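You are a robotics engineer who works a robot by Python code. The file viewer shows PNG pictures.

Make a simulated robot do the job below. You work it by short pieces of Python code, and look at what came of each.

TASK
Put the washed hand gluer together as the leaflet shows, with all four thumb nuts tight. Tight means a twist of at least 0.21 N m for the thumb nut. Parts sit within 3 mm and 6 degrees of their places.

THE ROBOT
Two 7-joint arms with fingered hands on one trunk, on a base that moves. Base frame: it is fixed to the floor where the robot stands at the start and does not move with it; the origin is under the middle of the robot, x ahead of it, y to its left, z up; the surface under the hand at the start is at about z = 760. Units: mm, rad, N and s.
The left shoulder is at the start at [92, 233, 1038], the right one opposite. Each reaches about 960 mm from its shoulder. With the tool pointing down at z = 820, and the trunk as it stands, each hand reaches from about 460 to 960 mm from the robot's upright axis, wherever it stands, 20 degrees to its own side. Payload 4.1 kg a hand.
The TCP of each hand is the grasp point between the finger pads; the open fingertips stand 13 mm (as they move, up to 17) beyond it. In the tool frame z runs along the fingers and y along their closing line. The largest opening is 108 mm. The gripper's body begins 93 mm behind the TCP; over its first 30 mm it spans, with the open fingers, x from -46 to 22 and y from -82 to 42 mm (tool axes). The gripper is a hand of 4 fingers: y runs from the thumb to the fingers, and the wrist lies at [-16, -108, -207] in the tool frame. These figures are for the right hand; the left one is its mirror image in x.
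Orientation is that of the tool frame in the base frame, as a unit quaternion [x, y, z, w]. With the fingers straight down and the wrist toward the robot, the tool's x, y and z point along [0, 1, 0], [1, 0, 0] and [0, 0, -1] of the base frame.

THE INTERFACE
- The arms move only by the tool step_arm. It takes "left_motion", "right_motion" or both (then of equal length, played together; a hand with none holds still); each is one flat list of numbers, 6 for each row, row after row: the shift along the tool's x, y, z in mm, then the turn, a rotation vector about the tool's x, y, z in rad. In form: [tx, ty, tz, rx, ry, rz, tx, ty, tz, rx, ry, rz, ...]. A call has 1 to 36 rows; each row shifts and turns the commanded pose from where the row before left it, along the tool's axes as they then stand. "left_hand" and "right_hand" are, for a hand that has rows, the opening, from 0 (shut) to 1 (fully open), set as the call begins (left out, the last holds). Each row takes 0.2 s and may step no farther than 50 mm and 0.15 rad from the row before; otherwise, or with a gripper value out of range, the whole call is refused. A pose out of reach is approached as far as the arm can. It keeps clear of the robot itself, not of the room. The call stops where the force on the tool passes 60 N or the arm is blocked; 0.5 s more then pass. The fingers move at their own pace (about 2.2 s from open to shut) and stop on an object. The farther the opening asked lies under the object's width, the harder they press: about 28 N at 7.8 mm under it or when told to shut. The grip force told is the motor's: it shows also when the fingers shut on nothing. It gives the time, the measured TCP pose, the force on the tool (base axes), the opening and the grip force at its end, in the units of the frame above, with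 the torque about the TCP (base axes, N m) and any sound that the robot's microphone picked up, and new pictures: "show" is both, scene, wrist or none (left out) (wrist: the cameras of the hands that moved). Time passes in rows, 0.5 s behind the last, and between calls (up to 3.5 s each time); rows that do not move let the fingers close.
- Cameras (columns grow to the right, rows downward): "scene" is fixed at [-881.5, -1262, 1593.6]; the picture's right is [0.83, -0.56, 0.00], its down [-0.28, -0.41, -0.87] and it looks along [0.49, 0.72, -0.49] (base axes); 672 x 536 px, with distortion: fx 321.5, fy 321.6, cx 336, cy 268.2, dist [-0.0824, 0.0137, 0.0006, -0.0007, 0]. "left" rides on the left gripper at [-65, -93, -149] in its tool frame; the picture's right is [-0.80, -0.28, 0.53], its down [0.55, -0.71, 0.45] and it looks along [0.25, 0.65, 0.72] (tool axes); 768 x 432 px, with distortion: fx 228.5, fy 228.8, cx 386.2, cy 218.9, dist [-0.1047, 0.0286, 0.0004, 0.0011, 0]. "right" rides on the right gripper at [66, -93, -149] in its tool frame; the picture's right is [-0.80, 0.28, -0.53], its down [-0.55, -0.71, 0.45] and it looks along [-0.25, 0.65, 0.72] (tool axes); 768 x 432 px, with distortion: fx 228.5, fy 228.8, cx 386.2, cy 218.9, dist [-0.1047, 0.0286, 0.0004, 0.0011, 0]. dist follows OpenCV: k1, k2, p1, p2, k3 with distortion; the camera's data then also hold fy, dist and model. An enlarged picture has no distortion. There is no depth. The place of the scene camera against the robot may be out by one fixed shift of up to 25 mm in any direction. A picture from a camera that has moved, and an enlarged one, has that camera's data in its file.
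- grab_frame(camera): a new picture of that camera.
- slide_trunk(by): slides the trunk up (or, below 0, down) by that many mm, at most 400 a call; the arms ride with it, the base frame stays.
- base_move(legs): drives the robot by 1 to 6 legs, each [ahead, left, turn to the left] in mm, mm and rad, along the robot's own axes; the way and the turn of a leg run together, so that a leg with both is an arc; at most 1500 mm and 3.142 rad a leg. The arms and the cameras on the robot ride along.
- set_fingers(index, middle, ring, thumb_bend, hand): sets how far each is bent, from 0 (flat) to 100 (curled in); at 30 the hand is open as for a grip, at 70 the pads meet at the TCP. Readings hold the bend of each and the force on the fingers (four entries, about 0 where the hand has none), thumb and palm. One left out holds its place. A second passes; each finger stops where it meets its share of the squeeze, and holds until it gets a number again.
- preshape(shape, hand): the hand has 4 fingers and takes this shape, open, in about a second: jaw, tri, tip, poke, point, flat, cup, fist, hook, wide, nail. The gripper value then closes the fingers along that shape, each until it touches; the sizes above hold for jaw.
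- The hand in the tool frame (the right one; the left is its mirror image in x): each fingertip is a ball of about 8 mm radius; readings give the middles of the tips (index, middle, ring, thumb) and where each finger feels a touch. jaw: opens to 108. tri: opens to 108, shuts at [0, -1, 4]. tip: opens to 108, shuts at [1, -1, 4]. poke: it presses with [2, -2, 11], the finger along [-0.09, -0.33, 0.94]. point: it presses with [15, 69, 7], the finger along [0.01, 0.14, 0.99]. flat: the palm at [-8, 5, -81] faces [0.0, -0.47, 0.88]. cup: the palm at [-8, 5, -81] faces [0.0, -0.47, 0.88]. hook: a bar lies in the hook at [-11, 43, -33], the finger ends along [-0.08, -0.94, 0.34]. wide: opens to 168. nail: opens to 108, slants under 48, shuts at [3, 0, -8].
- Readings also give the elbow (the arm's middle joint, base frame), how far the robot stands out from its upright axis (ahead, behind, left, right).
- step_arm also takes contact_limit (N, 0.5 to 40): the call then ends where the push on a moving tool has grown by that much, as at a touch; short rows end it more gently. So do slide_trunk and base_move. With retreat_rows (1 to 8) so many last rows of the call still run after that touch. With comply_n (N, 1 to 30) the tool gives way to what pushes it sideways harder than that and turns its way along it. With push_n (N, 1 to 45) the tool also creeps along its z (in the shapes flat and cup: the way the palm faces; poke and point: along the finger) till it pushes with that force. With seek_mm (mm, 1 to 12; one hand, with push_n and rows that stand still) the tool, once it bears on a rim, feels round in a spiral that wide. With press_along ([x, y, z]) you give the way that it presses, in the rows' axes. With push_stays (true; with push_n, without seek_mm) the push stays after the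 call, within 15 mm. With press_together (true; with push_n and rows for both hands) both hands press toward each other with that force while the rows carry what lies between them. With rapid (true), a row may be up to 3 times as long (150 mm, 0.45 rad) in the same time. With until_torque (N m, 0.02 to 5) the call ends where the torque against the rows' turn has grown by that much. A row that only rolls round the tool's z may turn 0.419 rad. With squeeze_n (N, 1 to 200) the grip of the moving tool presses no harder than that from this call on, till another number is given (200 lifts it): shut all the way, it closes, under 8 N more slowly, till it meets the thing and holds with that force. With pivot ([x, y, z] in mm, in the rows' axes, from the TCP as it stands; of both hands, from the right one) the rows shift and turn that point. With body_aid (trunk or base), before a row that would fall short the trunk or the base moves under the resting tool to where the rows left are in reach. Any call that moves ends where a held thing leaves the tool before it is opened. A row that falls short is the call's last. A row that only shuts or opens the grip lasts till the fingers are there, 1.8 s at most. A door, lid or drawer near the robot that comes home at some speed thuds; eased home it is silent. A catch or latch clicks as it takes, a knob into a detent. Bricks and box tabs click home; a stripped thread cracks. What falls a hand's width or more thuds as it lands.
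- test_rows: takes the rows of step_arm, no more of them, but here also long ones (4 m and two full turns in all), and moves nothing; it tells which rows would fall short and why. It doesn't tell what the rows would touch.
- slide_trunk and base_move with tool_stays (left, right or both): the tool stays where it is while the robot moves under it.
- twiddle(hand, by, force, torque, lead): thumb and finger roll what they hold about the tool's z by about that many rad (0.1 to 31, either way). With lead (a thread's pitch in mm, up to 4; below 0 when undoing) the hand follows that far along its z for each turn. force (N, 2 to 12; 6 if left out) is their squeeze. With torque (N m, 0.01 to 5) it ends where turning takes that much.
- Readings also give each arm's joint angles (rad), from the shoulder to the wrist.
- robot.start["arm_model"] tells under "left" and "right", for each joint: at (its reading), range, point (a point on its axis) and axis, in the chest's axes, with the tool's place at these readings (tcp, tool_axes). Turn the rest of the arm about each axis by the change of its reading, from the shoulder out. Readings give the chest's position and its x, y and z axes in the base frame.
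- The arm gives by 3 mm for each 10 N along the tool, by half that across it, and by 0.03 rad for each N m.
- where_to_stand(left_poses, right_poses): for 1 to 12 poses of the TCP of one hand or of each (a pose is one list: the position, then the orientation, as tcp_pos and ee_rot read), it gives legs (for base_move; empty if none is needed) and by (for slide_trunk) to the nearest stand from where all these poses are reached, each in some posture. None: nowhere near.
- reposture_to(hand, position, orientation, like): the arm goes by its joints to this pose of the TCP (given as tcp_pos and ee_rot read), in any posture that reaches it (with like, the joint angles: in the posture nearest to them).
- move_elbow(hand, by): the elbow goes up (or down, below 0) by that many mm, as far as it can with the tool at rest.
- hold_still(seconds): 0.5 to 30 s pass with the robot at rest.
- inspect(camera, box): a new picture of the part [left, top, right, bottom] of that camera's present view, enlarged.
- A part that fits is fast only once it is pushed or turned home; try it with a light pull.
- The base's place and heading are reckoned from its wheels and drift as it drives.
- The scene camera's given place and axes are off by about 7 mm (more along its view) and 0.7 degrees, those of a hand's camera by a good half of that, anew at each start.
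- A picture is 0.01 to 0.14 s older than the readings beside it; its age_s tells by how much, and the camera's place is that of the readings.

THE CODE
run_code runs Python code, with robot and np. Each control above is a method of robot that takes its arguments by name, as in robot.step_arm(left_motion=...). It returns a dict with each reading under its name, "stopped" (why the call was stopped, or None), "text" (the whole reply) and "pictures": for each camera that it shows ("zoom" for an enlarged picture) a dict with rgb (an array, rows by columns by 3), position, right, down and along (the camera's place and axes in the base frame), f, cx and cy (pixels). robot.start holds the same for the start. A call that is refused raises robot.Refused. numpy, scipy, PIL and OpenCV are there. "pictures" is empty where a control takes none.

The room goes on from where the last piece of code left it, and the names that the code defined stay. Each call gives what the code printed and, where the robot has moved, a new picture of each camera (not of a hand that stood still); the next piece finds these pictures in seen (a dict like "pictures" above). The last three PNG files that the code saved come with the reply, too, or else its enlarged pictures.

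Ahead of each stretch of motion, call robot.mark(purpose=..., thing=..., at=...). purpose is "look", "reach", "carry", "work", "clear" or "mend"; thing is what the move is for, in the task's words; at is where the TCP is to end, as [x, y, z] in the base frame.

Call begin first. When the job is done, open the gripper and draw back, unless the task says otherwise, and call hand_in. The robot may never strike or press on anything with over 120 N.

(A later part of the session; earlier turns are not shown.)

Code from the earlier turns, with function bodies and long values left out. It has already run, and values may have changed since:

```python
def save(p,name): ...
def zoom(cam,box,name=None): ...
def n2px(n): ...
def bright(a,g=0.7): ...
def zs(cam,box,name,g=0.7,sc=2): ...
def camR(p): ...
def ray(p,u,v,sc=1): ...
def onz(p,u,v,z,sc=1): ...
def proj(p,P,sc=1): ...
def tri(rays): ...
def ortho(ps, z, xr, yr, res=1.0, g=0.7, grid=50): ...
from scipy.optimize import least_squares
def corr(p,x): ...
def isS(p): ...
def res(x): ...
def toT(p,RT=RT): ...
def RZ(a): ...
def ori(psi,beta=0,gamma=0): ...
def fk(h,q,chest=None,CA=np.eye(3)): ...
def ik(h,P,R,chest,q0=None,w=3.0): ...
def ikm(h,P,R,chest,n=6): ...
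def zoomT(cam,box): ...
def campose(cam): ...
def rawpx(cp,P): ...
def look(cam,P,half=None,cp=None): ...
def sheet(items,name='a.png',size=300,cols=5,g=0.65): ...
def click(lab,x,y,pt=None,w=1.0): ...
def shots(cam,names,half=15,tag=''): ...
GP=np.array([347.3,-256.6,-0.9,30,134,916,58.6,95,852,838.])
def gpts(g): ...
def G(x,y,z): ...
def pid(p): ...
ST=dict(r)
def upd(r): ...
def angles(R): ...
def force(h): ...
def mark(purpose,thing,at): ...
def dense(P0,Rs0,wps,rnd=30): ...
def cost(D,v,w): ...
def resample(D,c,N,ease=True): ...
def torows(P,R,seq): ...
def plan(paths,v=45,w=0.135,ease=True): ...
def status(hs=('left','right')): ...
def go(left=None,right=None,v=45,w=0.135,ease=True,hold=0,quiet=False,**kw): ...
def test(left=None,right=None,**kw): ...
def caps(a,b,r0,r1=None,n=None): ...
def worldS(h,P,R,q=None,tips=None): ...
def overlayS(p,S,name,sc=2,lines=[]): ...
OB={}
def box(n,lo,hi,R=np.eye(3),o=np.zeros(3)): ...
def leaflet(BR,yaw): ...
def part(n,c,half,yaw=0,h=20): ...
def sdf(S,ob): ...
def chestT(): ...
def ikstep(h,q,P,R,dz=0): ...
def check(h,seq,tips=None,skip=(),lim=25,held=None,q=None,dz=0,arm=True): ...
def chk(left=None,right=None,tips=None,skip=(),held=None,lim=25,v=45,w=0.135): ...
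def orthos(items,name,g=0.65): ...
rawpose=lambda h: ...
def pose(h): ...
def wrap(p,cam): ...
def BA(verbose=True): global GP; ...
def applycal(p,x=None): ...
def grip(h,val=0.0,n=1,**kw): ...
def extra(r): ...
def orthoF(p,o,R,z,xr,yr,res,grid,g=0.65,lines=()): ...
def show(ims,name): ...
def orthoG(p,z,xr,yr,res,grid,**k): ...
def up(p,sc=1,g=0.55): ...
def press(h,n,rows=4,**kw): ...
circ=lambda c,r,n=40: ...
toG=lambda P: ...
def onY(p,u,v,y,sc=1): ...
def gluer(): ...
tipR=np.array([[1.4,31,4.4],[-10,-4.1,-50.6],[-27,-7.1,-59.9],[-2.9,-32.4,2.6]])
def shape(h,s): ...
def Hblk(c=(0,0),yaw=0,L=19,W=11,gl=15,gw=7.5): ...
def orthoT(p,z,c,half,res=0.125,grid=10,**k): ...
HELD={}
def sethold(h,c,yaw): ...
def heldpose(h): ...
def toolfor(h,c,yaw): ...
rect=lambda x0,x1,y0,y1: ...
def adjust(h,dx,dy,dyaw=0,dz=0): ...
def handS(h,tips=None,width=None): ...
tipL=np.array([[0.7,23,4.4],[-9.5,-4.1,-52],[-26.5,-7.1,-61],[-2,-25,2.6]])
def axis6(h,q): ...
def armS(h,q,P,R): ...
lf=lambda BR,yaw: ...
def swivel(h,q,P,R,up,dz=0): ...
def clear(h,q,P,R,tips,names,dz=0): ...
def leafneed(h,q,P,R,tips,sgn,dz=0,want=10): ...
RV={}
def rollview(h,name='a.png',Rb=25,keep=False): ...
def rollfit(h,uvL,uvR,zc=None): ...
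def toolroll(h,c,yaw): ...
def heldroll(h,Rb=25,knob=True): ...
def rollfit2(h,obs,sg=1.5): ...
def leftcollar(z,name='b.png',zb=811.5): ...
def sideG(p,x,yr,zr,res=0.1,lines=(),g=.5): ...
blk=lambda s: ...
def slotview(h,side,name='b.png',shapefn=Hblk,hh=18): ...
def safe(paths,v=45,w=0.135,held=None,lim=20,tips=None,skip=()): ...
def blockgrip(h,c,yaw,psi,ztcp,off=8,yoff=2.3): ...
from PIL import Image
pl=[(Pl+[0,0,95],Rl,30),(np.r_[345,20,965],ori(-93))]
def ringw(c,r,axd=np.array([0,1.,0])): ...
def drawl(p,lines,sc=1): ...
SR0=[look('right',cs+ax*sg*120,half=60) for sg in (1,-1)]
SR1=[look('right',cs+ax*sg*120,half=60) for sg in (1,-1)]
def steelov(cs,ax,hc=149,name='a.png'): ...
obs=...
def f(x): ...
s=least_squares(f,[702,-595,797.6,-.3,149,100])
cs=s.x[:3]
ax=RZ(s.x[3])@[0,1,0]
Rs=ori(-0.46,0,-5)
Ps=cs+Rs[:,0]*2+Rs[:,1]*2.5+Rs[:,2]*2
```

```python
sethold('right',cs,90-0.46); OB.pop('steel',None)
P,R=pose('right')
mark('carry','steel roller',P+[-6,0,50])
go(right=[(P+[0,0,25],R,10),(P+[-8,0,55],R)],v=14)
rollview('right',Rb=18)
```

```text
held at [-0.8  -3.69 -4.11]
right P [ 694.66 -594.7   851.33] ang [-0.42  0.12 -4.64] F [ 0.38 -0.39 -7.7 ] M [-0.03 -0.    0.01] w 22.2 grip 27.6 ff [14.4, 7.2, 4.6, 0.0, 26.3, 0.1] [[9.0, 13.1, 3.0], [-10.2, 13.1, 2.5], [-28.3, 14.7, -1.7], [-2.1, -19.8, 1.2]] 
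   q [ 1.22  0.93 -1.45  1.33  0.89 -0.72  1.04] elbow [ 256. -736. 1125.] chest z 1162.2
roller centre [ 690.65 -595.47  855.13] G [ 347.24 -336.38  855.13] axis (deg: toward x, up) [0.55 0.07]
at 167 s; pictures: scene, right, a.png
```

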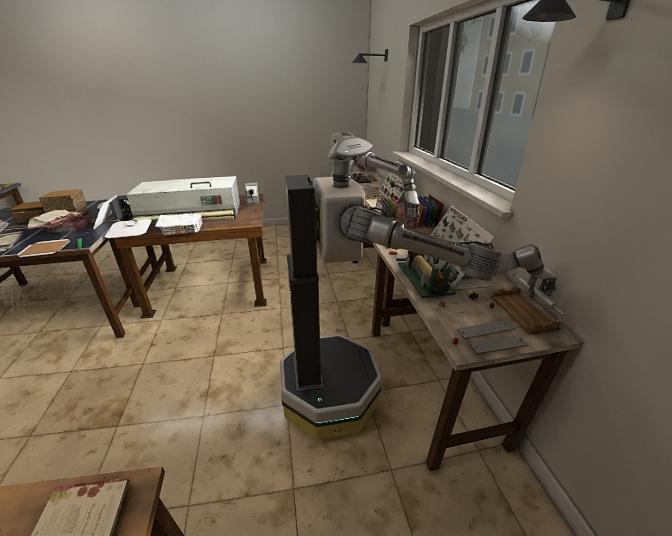

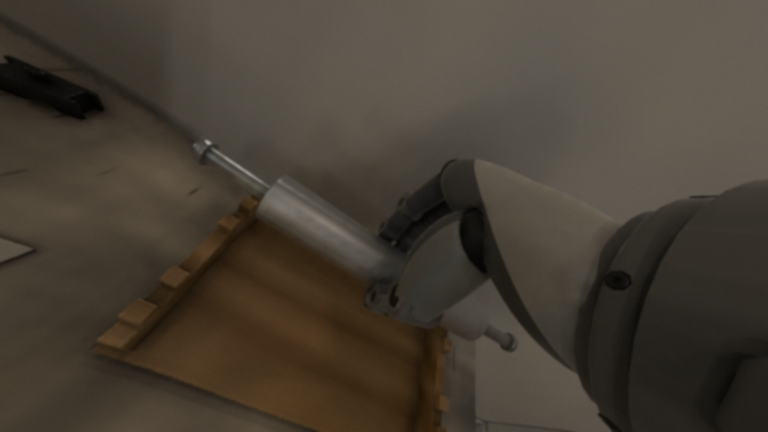

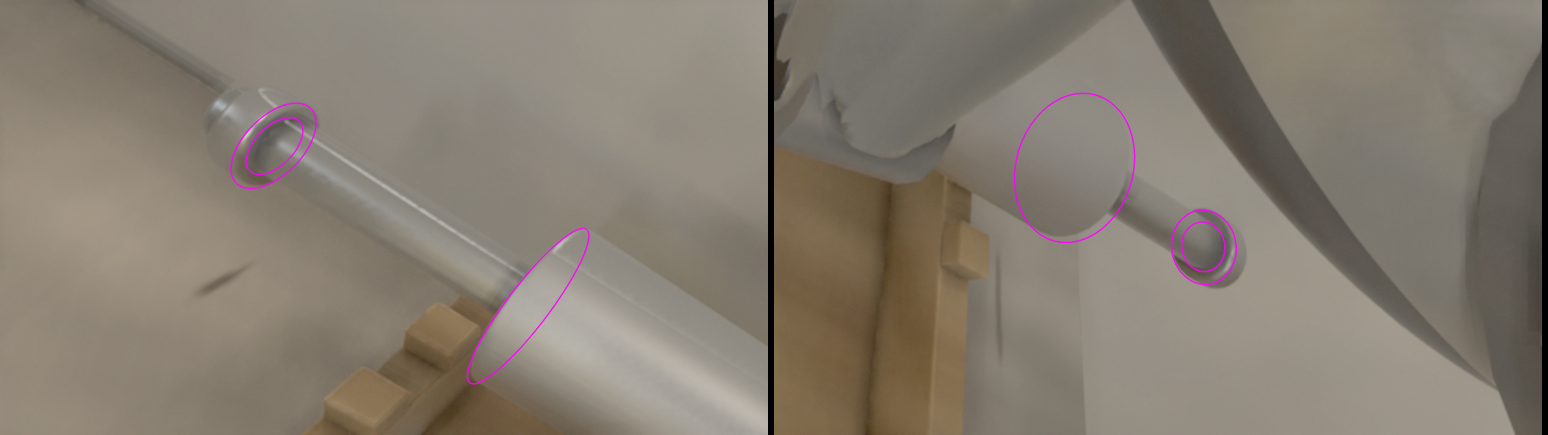

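```python
Pt,Rt=toolroll('right',G(0,0,925),GP[2]); print(Pt,angles(Rt))
P,R=pose('right')
path=[(np.r_[560,-590,950],R,60),(np.r_[435,-520,968],Rt,60),(np.r_[370,-330,965],Rt,40),(np.r_[Pt[0],Pt[1],955],Rt,12),(Pt,Rt)]
hs=heldroll('right',18,False)
safe({'right':path},v=36,held=hs)
Pf,Rf=toolroll('right',G(0,0,859),GP[2])
q=check('right',plan({'right':path+[(Pf,Rf)]},36)[1]['right'],held=hs)
```

```text
[ 348.95 -256.72  921.2 ] [-0.12  0.06 -4.64]
right rows 19 ik err 0.2 end q [ 1.39  0.57 -1.53  2.39  0.66 -1.81  2.08] 
   near: {}
right rows 21 ik err 0.2 end q [ 1.29  0.53 -1.66  2.31  0.49 -1.75  2.09] 
   near: {'postFL': (9.4, 19, (151, -3, -4)), 'studFL': (21.0, 20, (136, -3, -4)), 'postFR': (9.4, 19, (-153, -4, -4)), 'studFR': (21.0, 20, (-137, -4, -4)), 'postBL': (9.4, 19, (151, -3, -4)), 'studBL': (21.0, 20, (136, -3, -4)), 'postBR': (9.4, 19, (-153, -4, -4)), 'studBR': (21.0, 18, (-137, -4, -4)), 'glue': (-0.5, 20, (-2, -25, 5)), 'knob': (8.9, 20, (-153, -4, -4))}
at 167 s; pictures: scene
```

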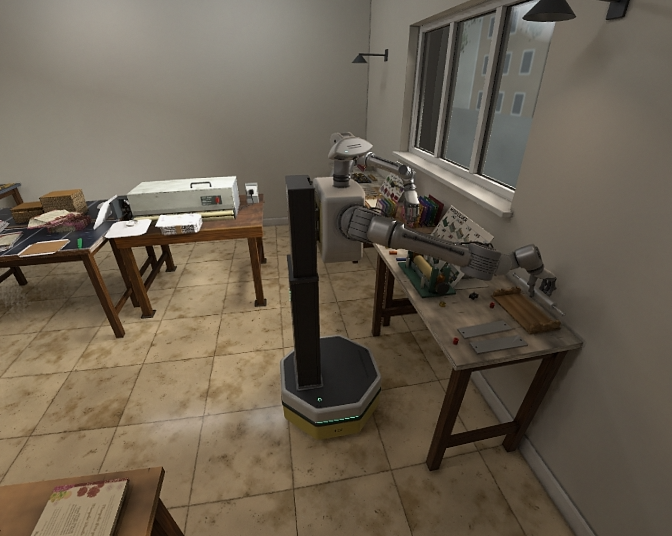

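```python
mark('carry','steel roller',Pt)
go(right=path,v=36)
rollview('right',Rb=18)
c,Rr_=heldpose('right'); axd=Rr_[:,0]*np.sign(Rr_[1,0])
pL=look('left',G(0,135,890),half=70)
lines=[ringw(c+axd*149,9,axd),ringw(c+axd*100,18,axd),ringw(c+axd*156,9,axd)]+[[G(x,y,858.8) for x,y in((-6,124),(-6,146),(-19,146),(-19,124),(-6,124))]]+[ringw(G(s*30,135,918.4),3,np.array([0,0.001,1.])) for s in(1,-1)]
show([drawl(pL,lines,2)],'b.png')
```

```text
right P [ 347.61 -256.73  917.82] ang [-0.09  0.13 -4.68] F [ 0.13  1.25 -8.1 ] M [ 0.01 -0.05  0.  ] w 22.1 grip 28.6 ff [14.1, 7.0, 3.9, 0.0, 24.5, 0.1] [[8.0, 13.3, 2.7], [-9.3, 12.8, 2.3], [-27.2, 14.4, -1.3], [-1.8, -20.2, -0.2]] 
   q [ 1.43  0.57 -1.57  2.4   0.67 -1.78  2.12] elbow [ 321. -603. 1150.] chest z 1161.0
roller centre [ 343.6  -257.53  921.61] G [ -1.34  -0.02 921.61] axis (deg: toward x, up) [0.22 0.08]
at 172 s; pictures: scene, right, a.png, b.png
```

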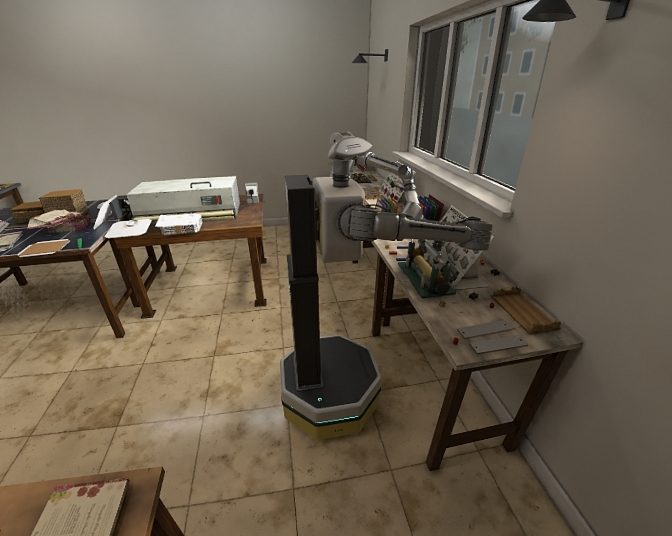

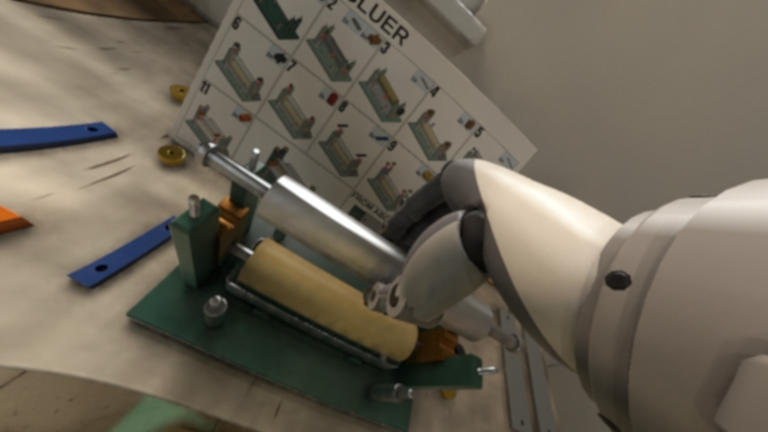

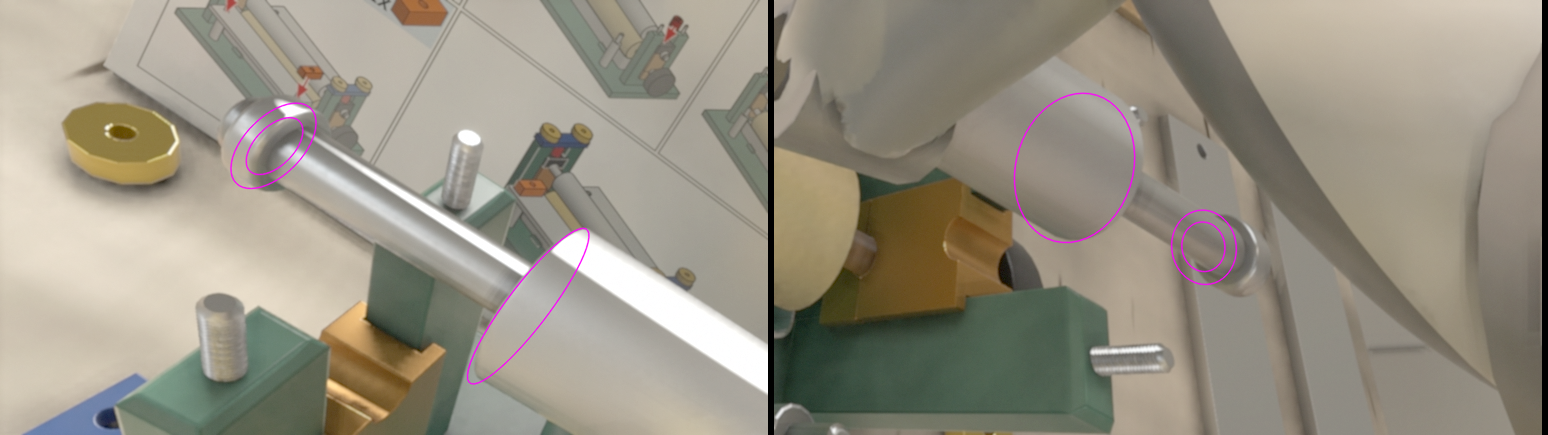

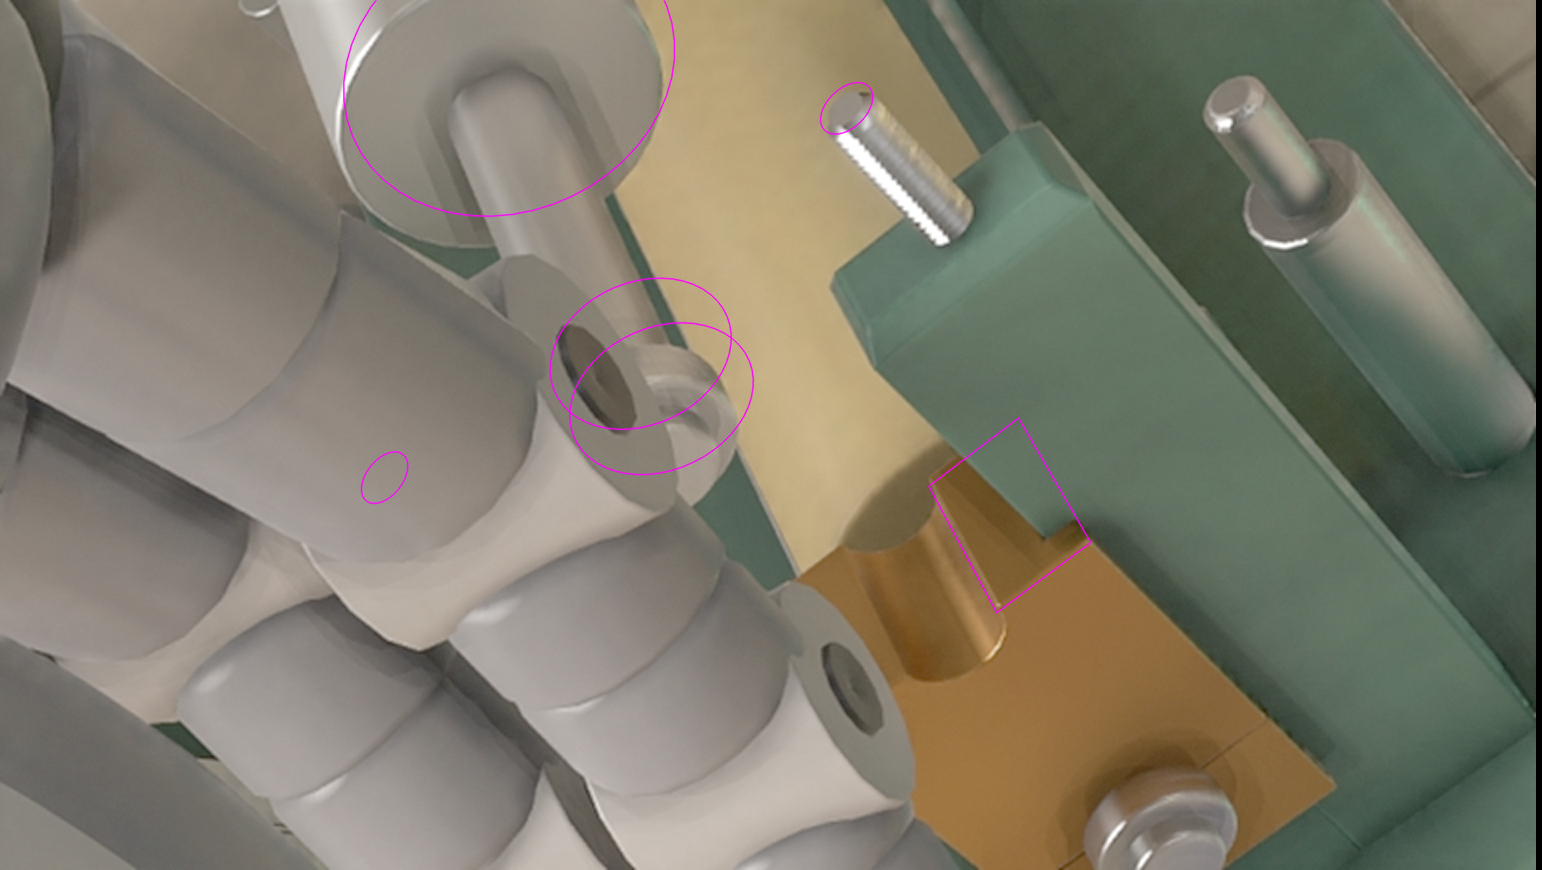

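```python
rollfit2('right',[(RV[1],282,151,1,149,.3),(RV[-1],1226-774,251,1,-149,.5),(pL,502,100,2,100,.5)])
rollview('right',Rb=18,keep=True)
c,Rr_=heldpose('right'); axd=Rr_[:,0]*np.sign(Rr_[1,0])
lines=[ringw(c+axd*149,9,axd),ringw(c+axd*100,18,axd),ringw(c+axd*156,9,axd)]
show([drawl(pL,lines,2)],'b.png')
```

```text
res [ 0.   0.7  0.4 -0.1  0.1 -0.2 -0.9 -1.   1.1  1.1 -0.  -0.1] held [-0.01 -3.35 -5.68]
collars in G [  1.21 149.67 918.37] [  -3.5  -148.14  928.05]
roller centre [ 343.8  -256.75  923.21] G [ -1.14   0.77 923.21] axis (deg: toward x, up) [ 1.17 -1.86]
at 172 s; pictures: a.png, b.png
```

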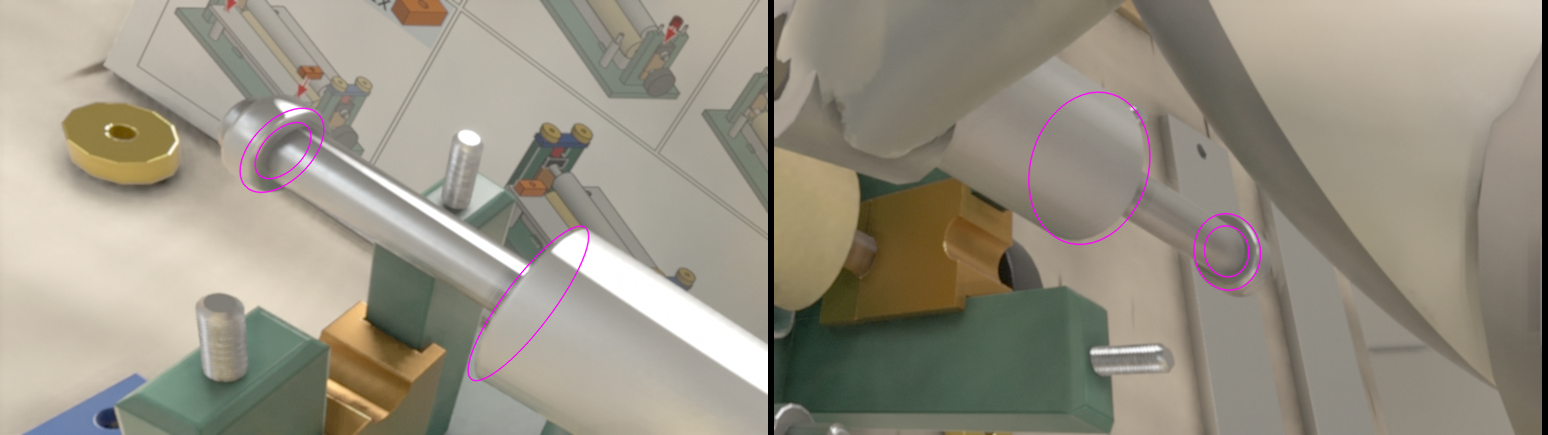

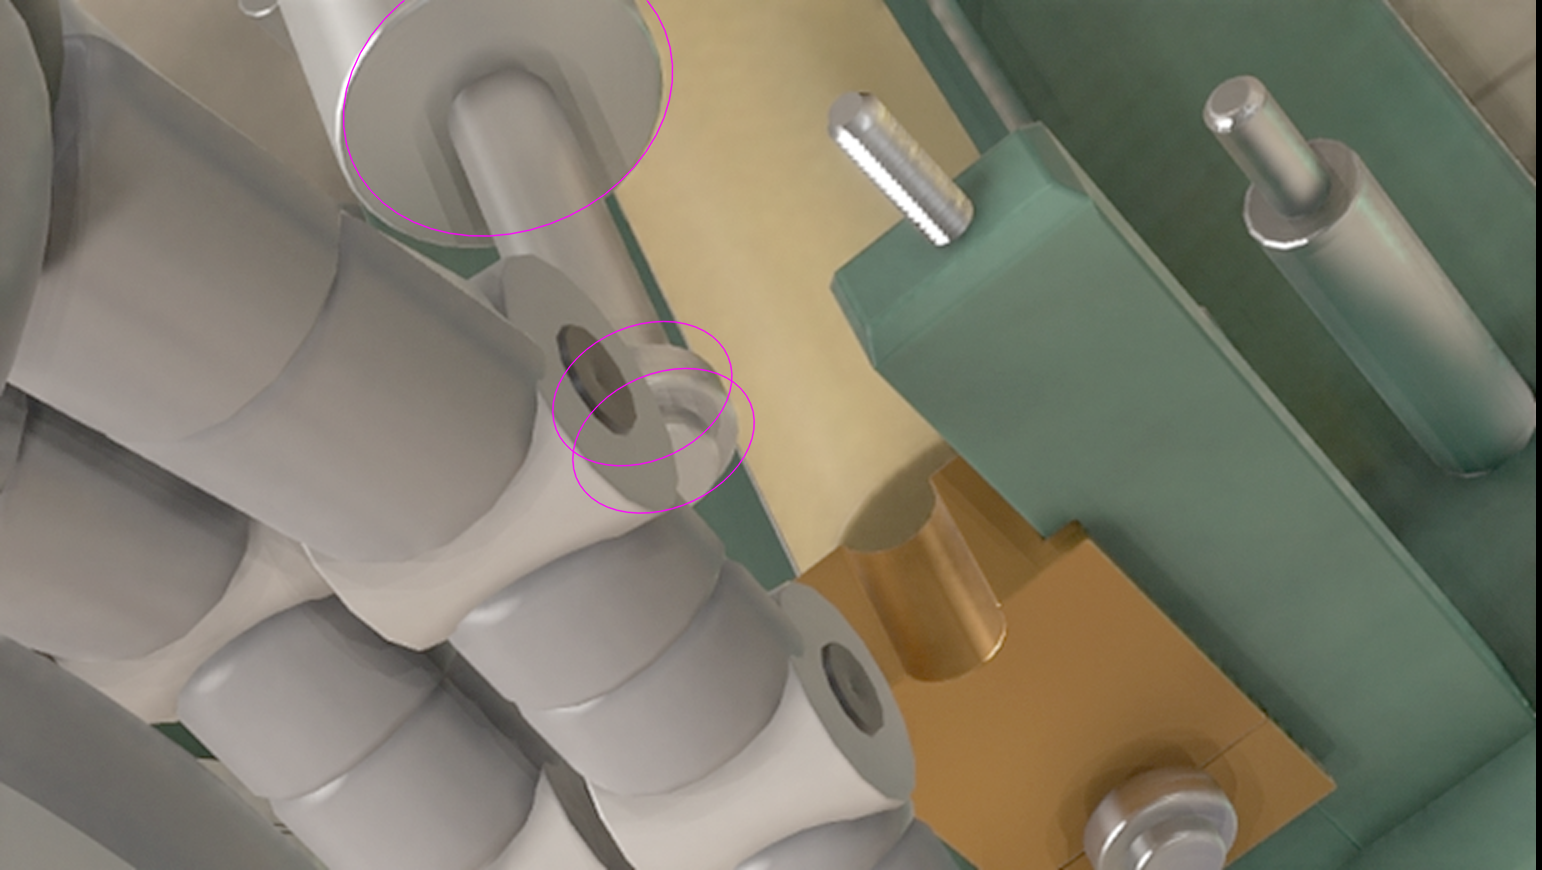

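```python
P1,R1=toolroll('right',G(0,-0.5,912),GP[2]); P2,R2=toolroll('right',G(0,-0.5,873),GP[2])
mark('carry','steel roller',P2)
go(right=[(P1,R1,5),(P2,R2)],v=12,contact_limit=6)
def steelcheck():
    global pL
    rollview('right',Rb=18)
    c,Rr_=heldpose('right'); axd=Rr_[:,0]*np.sign(Rr_[1,0])
    pL=look('left',G(0,140,862),half=50)
    lines=[ringw(c+axd*149,9,axd),ringw(c+axd*100,18,axd),ringw(c+axd*155,9,axd)]+[[G(x,y,858.8) for x,y in((-6,124),(-6,146),(-19,146),(-19,124),(-6,124))]]
    show([drawl(pL,lines,2)],'b.png')
steelcheck()
```

```text
right P [ 349.48 -258.83  868.86] ang [ 0.99  1.63 -4.82] F [ 0.11  0.26 -6.3 ] M [-0.02 -0.02 -0.03] w 21.6 grip 27.9 ff [14.1, 7.2, 3.3, 0.0, 24.1, 0.0] [[7.9, 12.1, 3.3], [-9.1, 13.4, 1.7], [-26.9, 14.0, -1.8], [-2.6, -19.8, 0.3]] 
   q [ 1.34  0.56 -1.66  2.35  0.51 -1.72  2.11] elbow [ 313. -607. 1113.] chest z 1160.1
roller centre [ 345.67 -259.06  874.24] G [  0.73  -1.54 874.24] axis (deg: toward x, up) [ 0.09 -0.36]
at 175 s; pictures: scene, right, a.png, b.png
```

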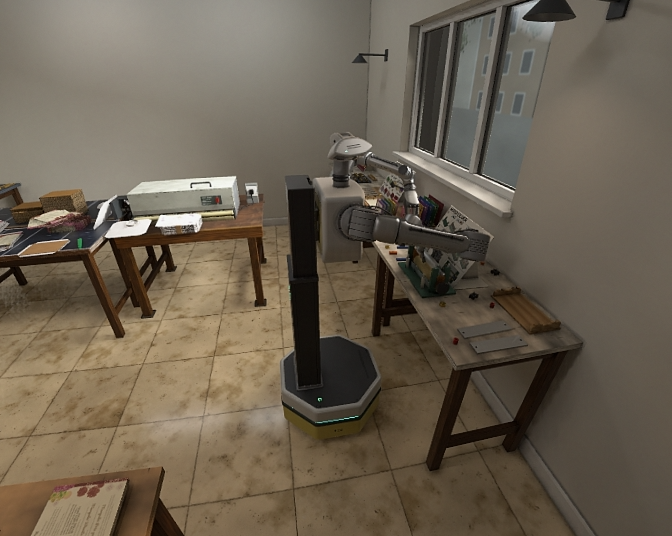

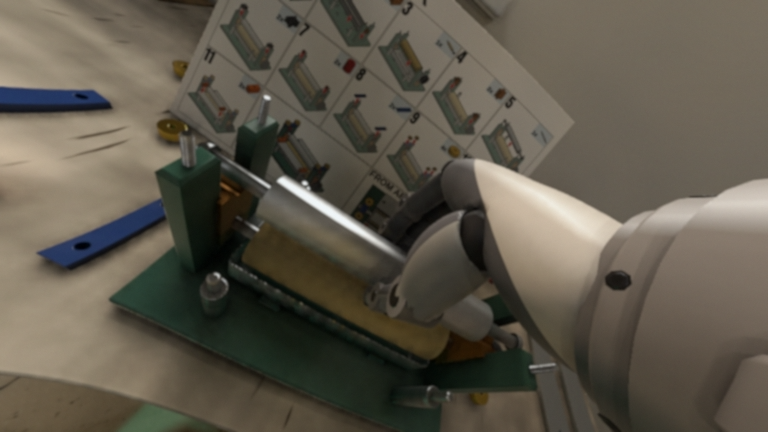

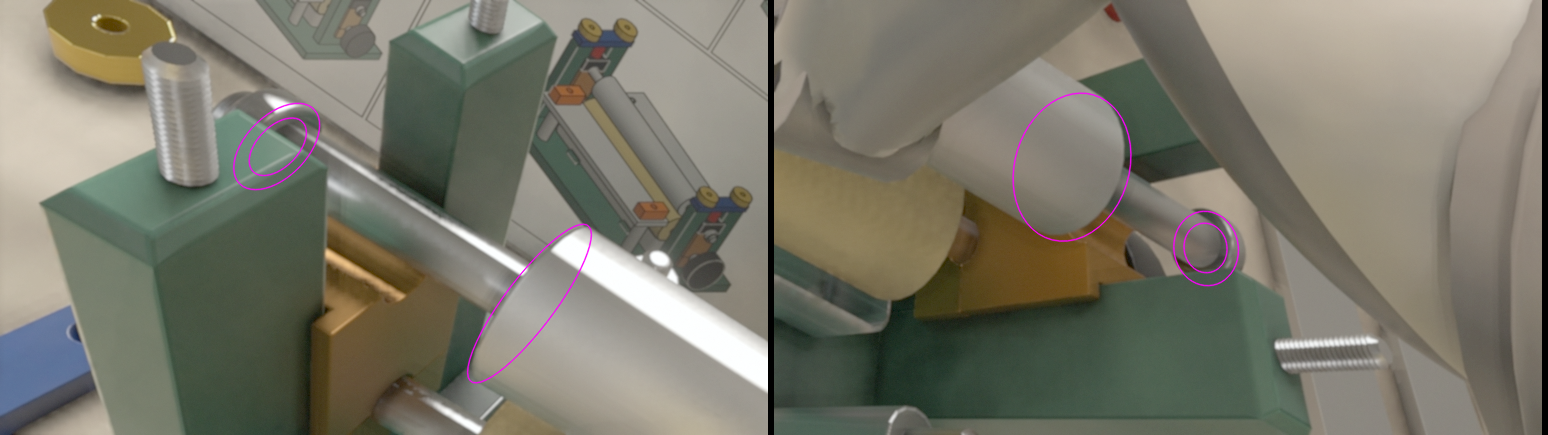

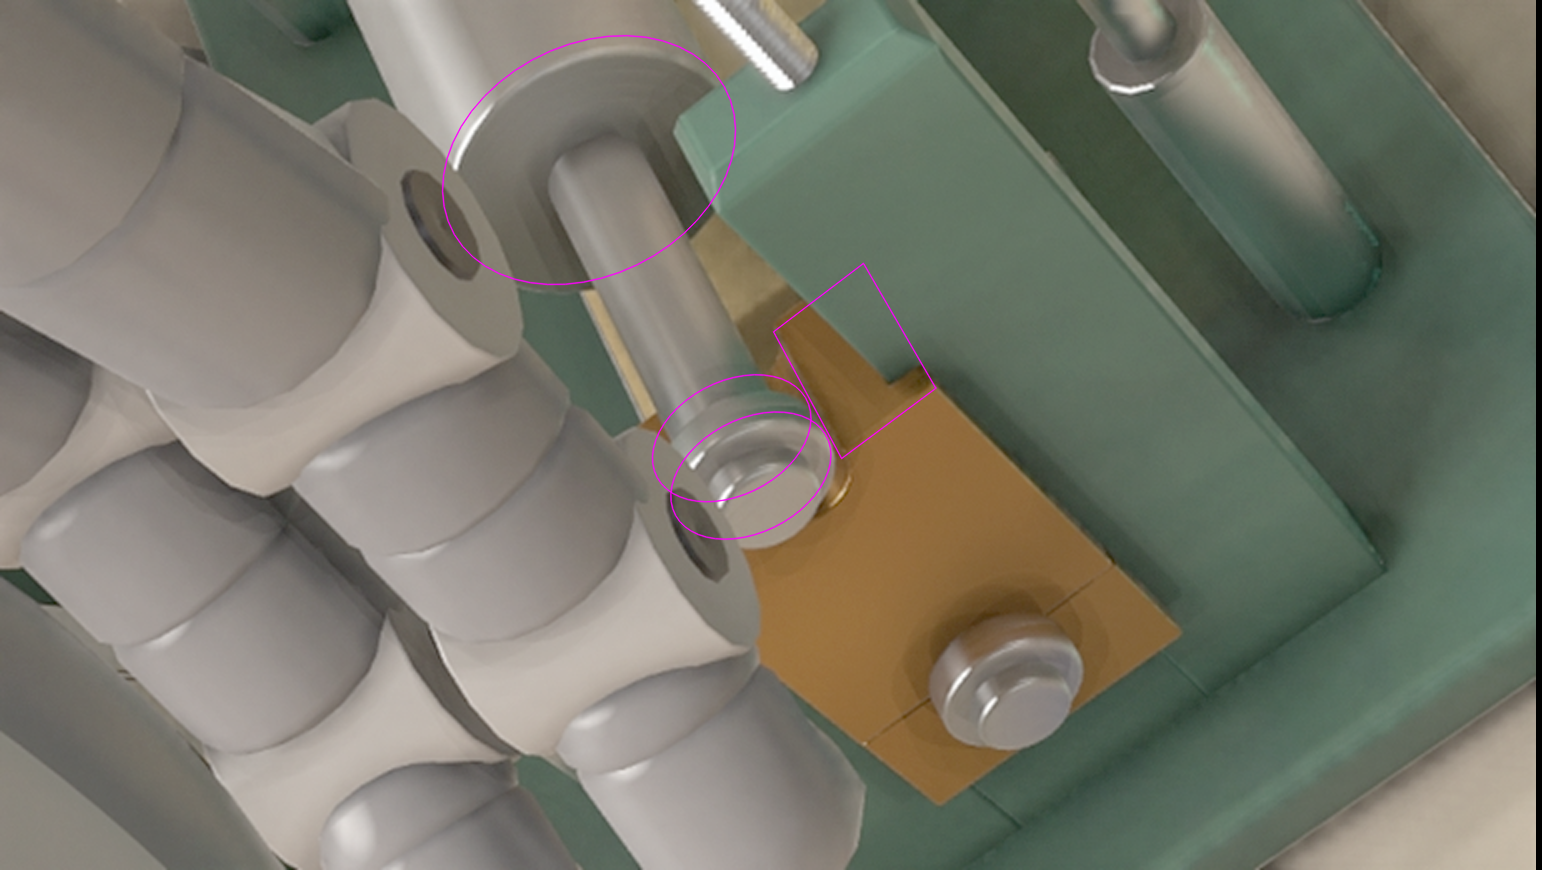

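```python
Pa,Ra=adjust('right',-0.5,0.2,0)
mark('carry','steel roller',Pa+[0,0,-15])
go(right=[(Pa+[0,0,-19],Ra)],v=2.5,ease=False,contact_limit=9)
steelcheck()
```

```text
STOPPED stopped in row 8 (right hand): the force on the tool changed by as much as was asked; the commanded pose now lies on the row's line, as far along as the tool got
  >> stopped in row 8 (right hand): the force on the tool changed by as much as was asked; the commanded pose now lies on the row's line, as far along as the tool got
right P [ 347.46 -257.05  853.08] ang [ 0.92  1.66 -4.74] F [ 0.26 -1.41 -7.1 ] M [ 0.05  0.   -0.02] w 21.7 grip 28.2 ff [14.4, 6.7, 4.0, 0.1, 25.2, 0.0] [[8.9, 12.8, 2.1], [-9.8, 13.2, 1.3], [-27.1, 14.3, -2.0], [-1.6, -19.2, -0.6]] 
   q [ 1.31  0.55 -1.7   2.32  0.47 -1.7   2.12] elbow [ 310. -603. 1103.] chest z 1161.2
roller centre [ 343.65 -257.28  858.46] G [ -1.29   0.23 858.46] axis (deg: toward x, up) [ 0.16 -0.34]
at 177 s; pictures: scene, right, a.png, b.png
```

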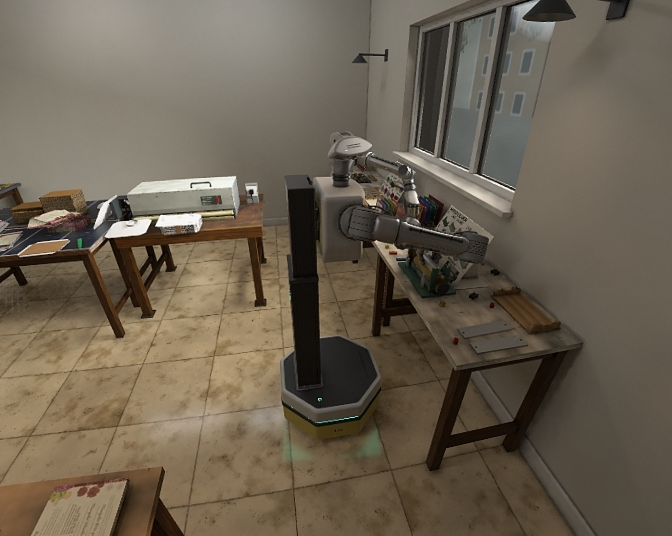

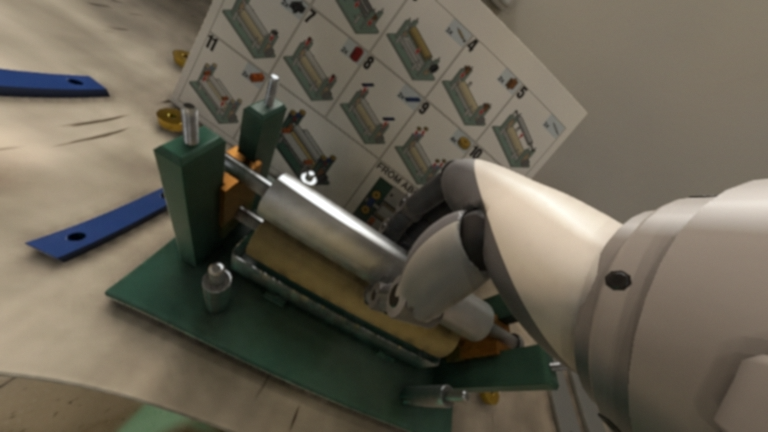

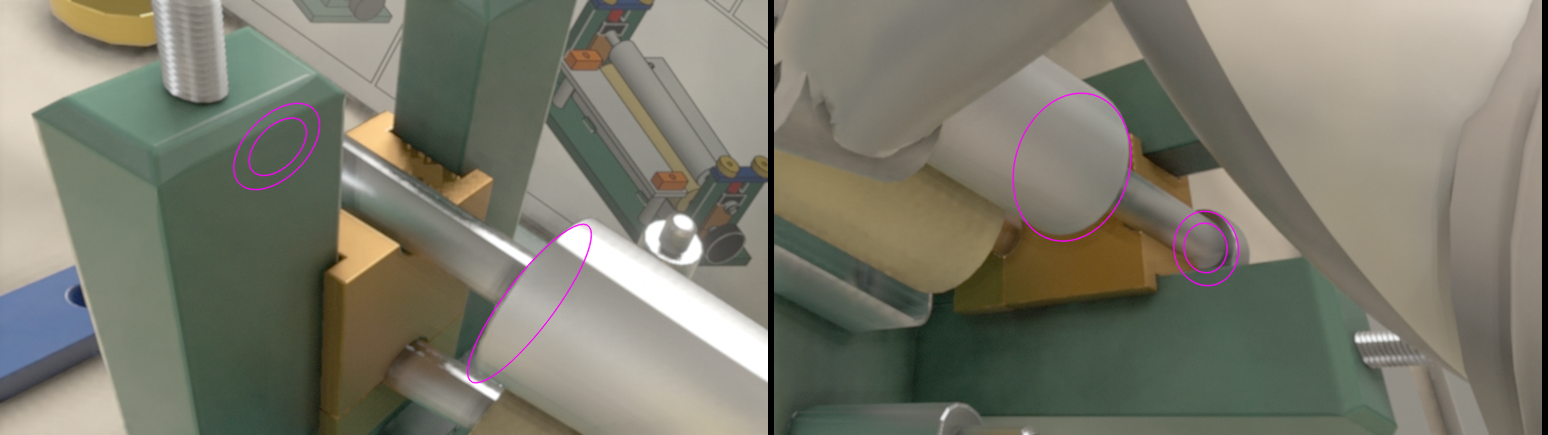

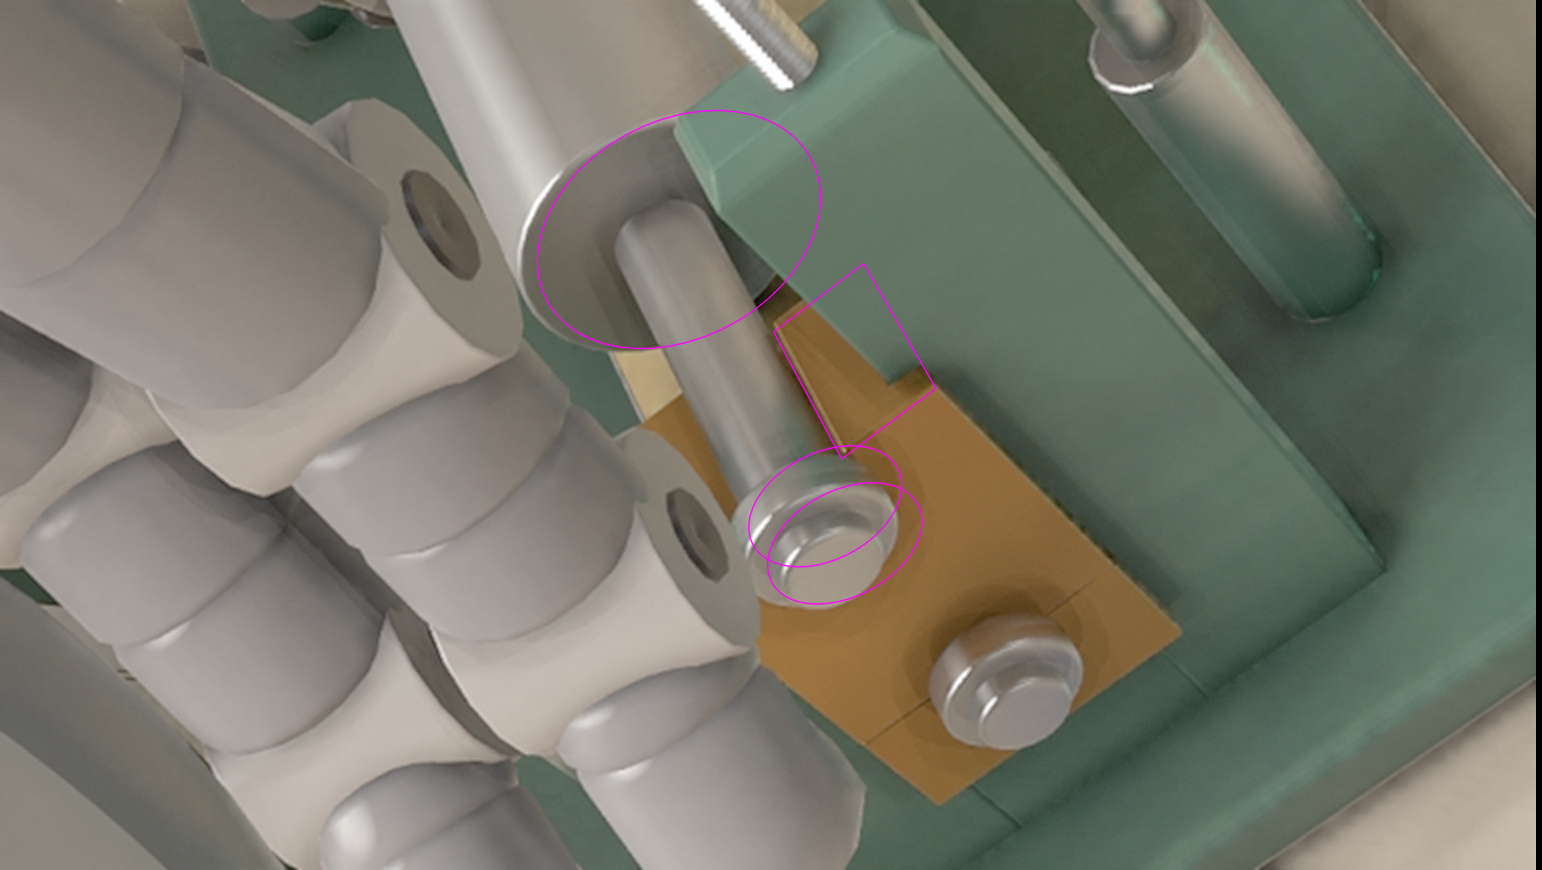

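```python
mark('clear','steel roller',pose('right')[0])
r=grip('right',0.48); HELD.pop('right',None)
box('steel',(-18,-100,841),(18,100,877),RZ(GP[2]),G(0,0,0)*[1,1,0])
print(OB['bk1'],OB['glue'],OB['gbase'])
P,R=pose('right')
Pb,Rb_=blockgrip('right',(498,-452),25,115,777)
path=[(P+[0,0,75],R,30),(np.r_[400,-430,965],ori(55),50),(np.r_[Pb[0],Pb[1],900],Rb_,30),(Pb+[0,0,48],Rb_)]
safe({'right':path},lim=30)
q=check('right',plan({'right':path+[(Pb,Rb_)]})[1]['right'],lim=30)
```

```text
right P [ 347.74 -256.55  853.41] ang [ 0.91  1.67 -4.83] F [ 0.34 -0.29  0.3 ] M [-0.02 -0.02  0.01] w 50.0 grip 0.1 ff [0.1, 0.0, 0.1, 0.1, 0.0, 0.0]  
   q [ 1.31  0.55 -1.7   2.32  0.47 -1.7   2.12] elbow [ 310. -603. 1103.] chest z 1161.6
   tips [[8.3, 32.7, 5.2], [-10.2, 34.2, 4.5], [-27.1, 34.3, 0.3], [-2.8, -33.7, 2.8]]
(array([ 498. , -454. ,  772.5]), array([22. , 12. , 12.5]), array([[ 0.91, -0.42,  0.  ],
       [ 0.42,  0.91,  0.  ],
       [ 0.  ,  0.  ,  1.  ]])) (array([ 344.94, -257.52,  815.  ]), array([ 25., 100.,  25.]), array([[ 1.,  0.,  0.],
       [-0.,  1., -0.],
       [-0.,  0.,  1.]])) (array([ 344.94, -257.52,  766.  ]), array([ 85., 160.,   6.]), array([[ 1.,  0.,  0.],
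       [-0.,  1., -0.],
       [-0.,  0.,  1.]]))
right rows 20 ik err 0.3 end q [ 1.26  0.87 -1.34  1.43  2.16 -1.19 -1.4 ] 
   near: {'glue': (13.2, 0, (-3, -34, 4)), 'steel': (3.4, 0, (-3, -34, 4)), 'studBR': (24.0, 6, (-3, -34, 4)), 'leaflet': (1.9, 19, (-31, 50, -41))}
right rows 21 ik err 0.3 end q [ 1.2   0.82 -1.35  1.36  2.13 -1.16 -1.45] 
   near: {'glue': (13.3, 0, (-3, -34, 4)), 'steel': (3.4, 0, (-3, -34, 4)), 'studBR': (24.0, 6, (-3, -34, 4)), 'leaflet': (2.0, 18, (-31, 50, -41)), 'table': (1.8, 20, (8, 33, 7)), 'bk1': (8.6, 20, (-3, -34, 4)), 'lfoot': (21.5, 20, (-27, 34, 2))}
at 179 s; pictures: scene, right
```

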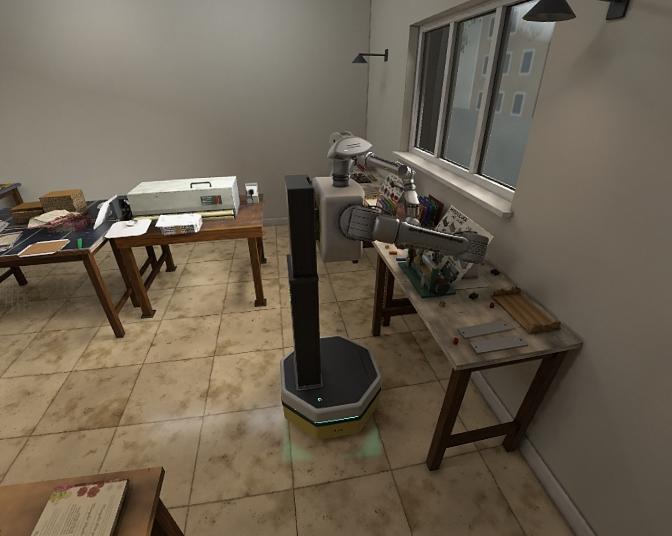

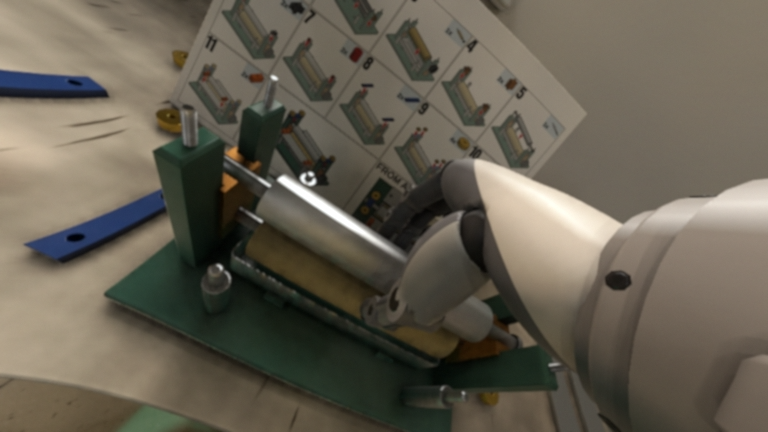

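```python
print(tipL,tipR)
pr=[(P+[0,0,75],R,30),(np.r_[395,-440,965],ori(55),50),(np.r_[470,-505,900],ori(112))]
safe({'right':pr},lim=30)
n3=np.array([528,95,776.])
for psi in (0,-20,-40,-60):
    Rn=ori(psi); pl=[(np.r_[440,120,930],ori((psi-93)/2),40),(n3+[0,0,45],Rn),(n3,Rn)]
    print(psi); check('left',plan({'left':pl})[1]['left'],tips=tipL,lim=40)
```

```text
[[  0.7  23.    4.4]
 [ -9.5  -4.1 -52. ]
 [-26.5  -7.1 -61. ]
 [ -2.  -25.    2.6]] [[  1.4  31.    4.4]
 [-10.   -4.1 -50.6]
 [-27.   -7.1 -59.9]
 [ -2.9 -32.4   2.6]]
right rows 18 ik err 0.3 end q [ 1.34  1.07 -1.34  1.58  2.26 -1.22 -1.35] 
   near: {'glue': (13.2, 0, (-3, -34, 4)), 'steel': (3.4, 0, (-3, -34, 4)), 'studBR': (25.6, 6, (-3, -34, 4))}
0
left rows 15 ik err 0.4 end q [ 0.91  1.23 -1.4   1.79  0.6  -0.74  1.27] 
   near: {'leaflet': (34.0, 14, (-5, -1, -107)), 'nut3': (0.5, 14, (-1, 23, 6)), 'table': (1.6, 14, (-1, 23, 6))}
-20
left rows 13 ik err 0.3 end q [ 0.98  1.26 -1.49  1.74  0.87 -0.48  0.79] 
   near: {'leaflet': (28.4, 11, (-6, 24, -95)), 'nut3': (-1.1, 12, (-1, 23, 6)), 'table': (1.6, 12, (-1, 23, 6))}
-40
left rows 10 ik err 0.3 end q [ 1.12  1.25 -1.57  1.66  1.58 -0.4  -0.09] 
   near: {'leaflet': (21.2, 8, (-6, 24, -95)), 'nut3': (-5.1, 9, (-1, 23, 6)), 'lfoot': (33.8, 9, (-1, 26, -1)), 'table': (1.6, 9, (-1, 23, 6))}
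-60
left rows 9 ik err 0.4 end q [ 1.06  1.18 -1.36  1.46  2.05 -0.69 -0.86] 
   near: {'leaflet': (16.3, 6, (-4, 38, -38)), 'nut3': (-2.2, 8, (-1, 23, 6)), 'lfoot': (28.3, 8, (-1, 26, -1)), 'table': (1.6, 8, (-1, 23, 6))}
at 179 s; pictures: scene
```

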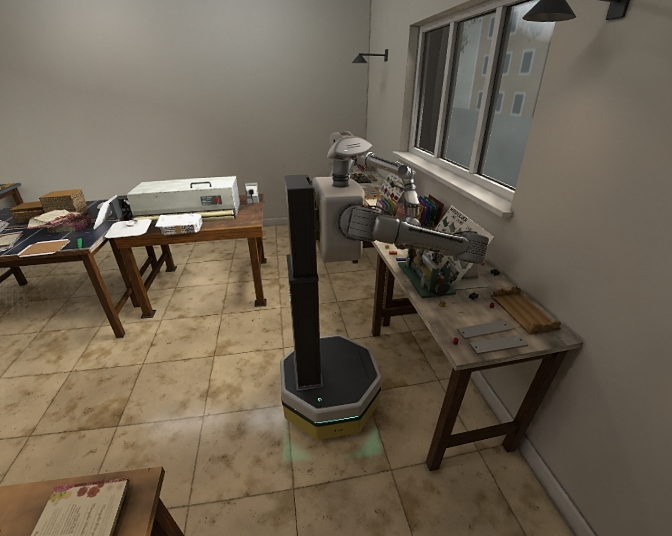

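```python
ims=[]; L10={}
for n,c,z in [('nut1',(270.7,99.3),772.6),('nut2',(424.8,11.8),772.6),('nut3',(528,95),772.6),('gd1',(278.3,22),775.3)]:
    p=look('left',np.r_[c,z-4],half=40); L10[n]=p
    ims.append(orthoT(p,z,c,25,0.1,10,lines=[circ(c,14),circ(c,3)]))
show(ims,'a.png')
show([up(L10[n]) for n in ('nut1','nut2')],'b.png')
```

```text
at 179 s; pictures: b.png
```

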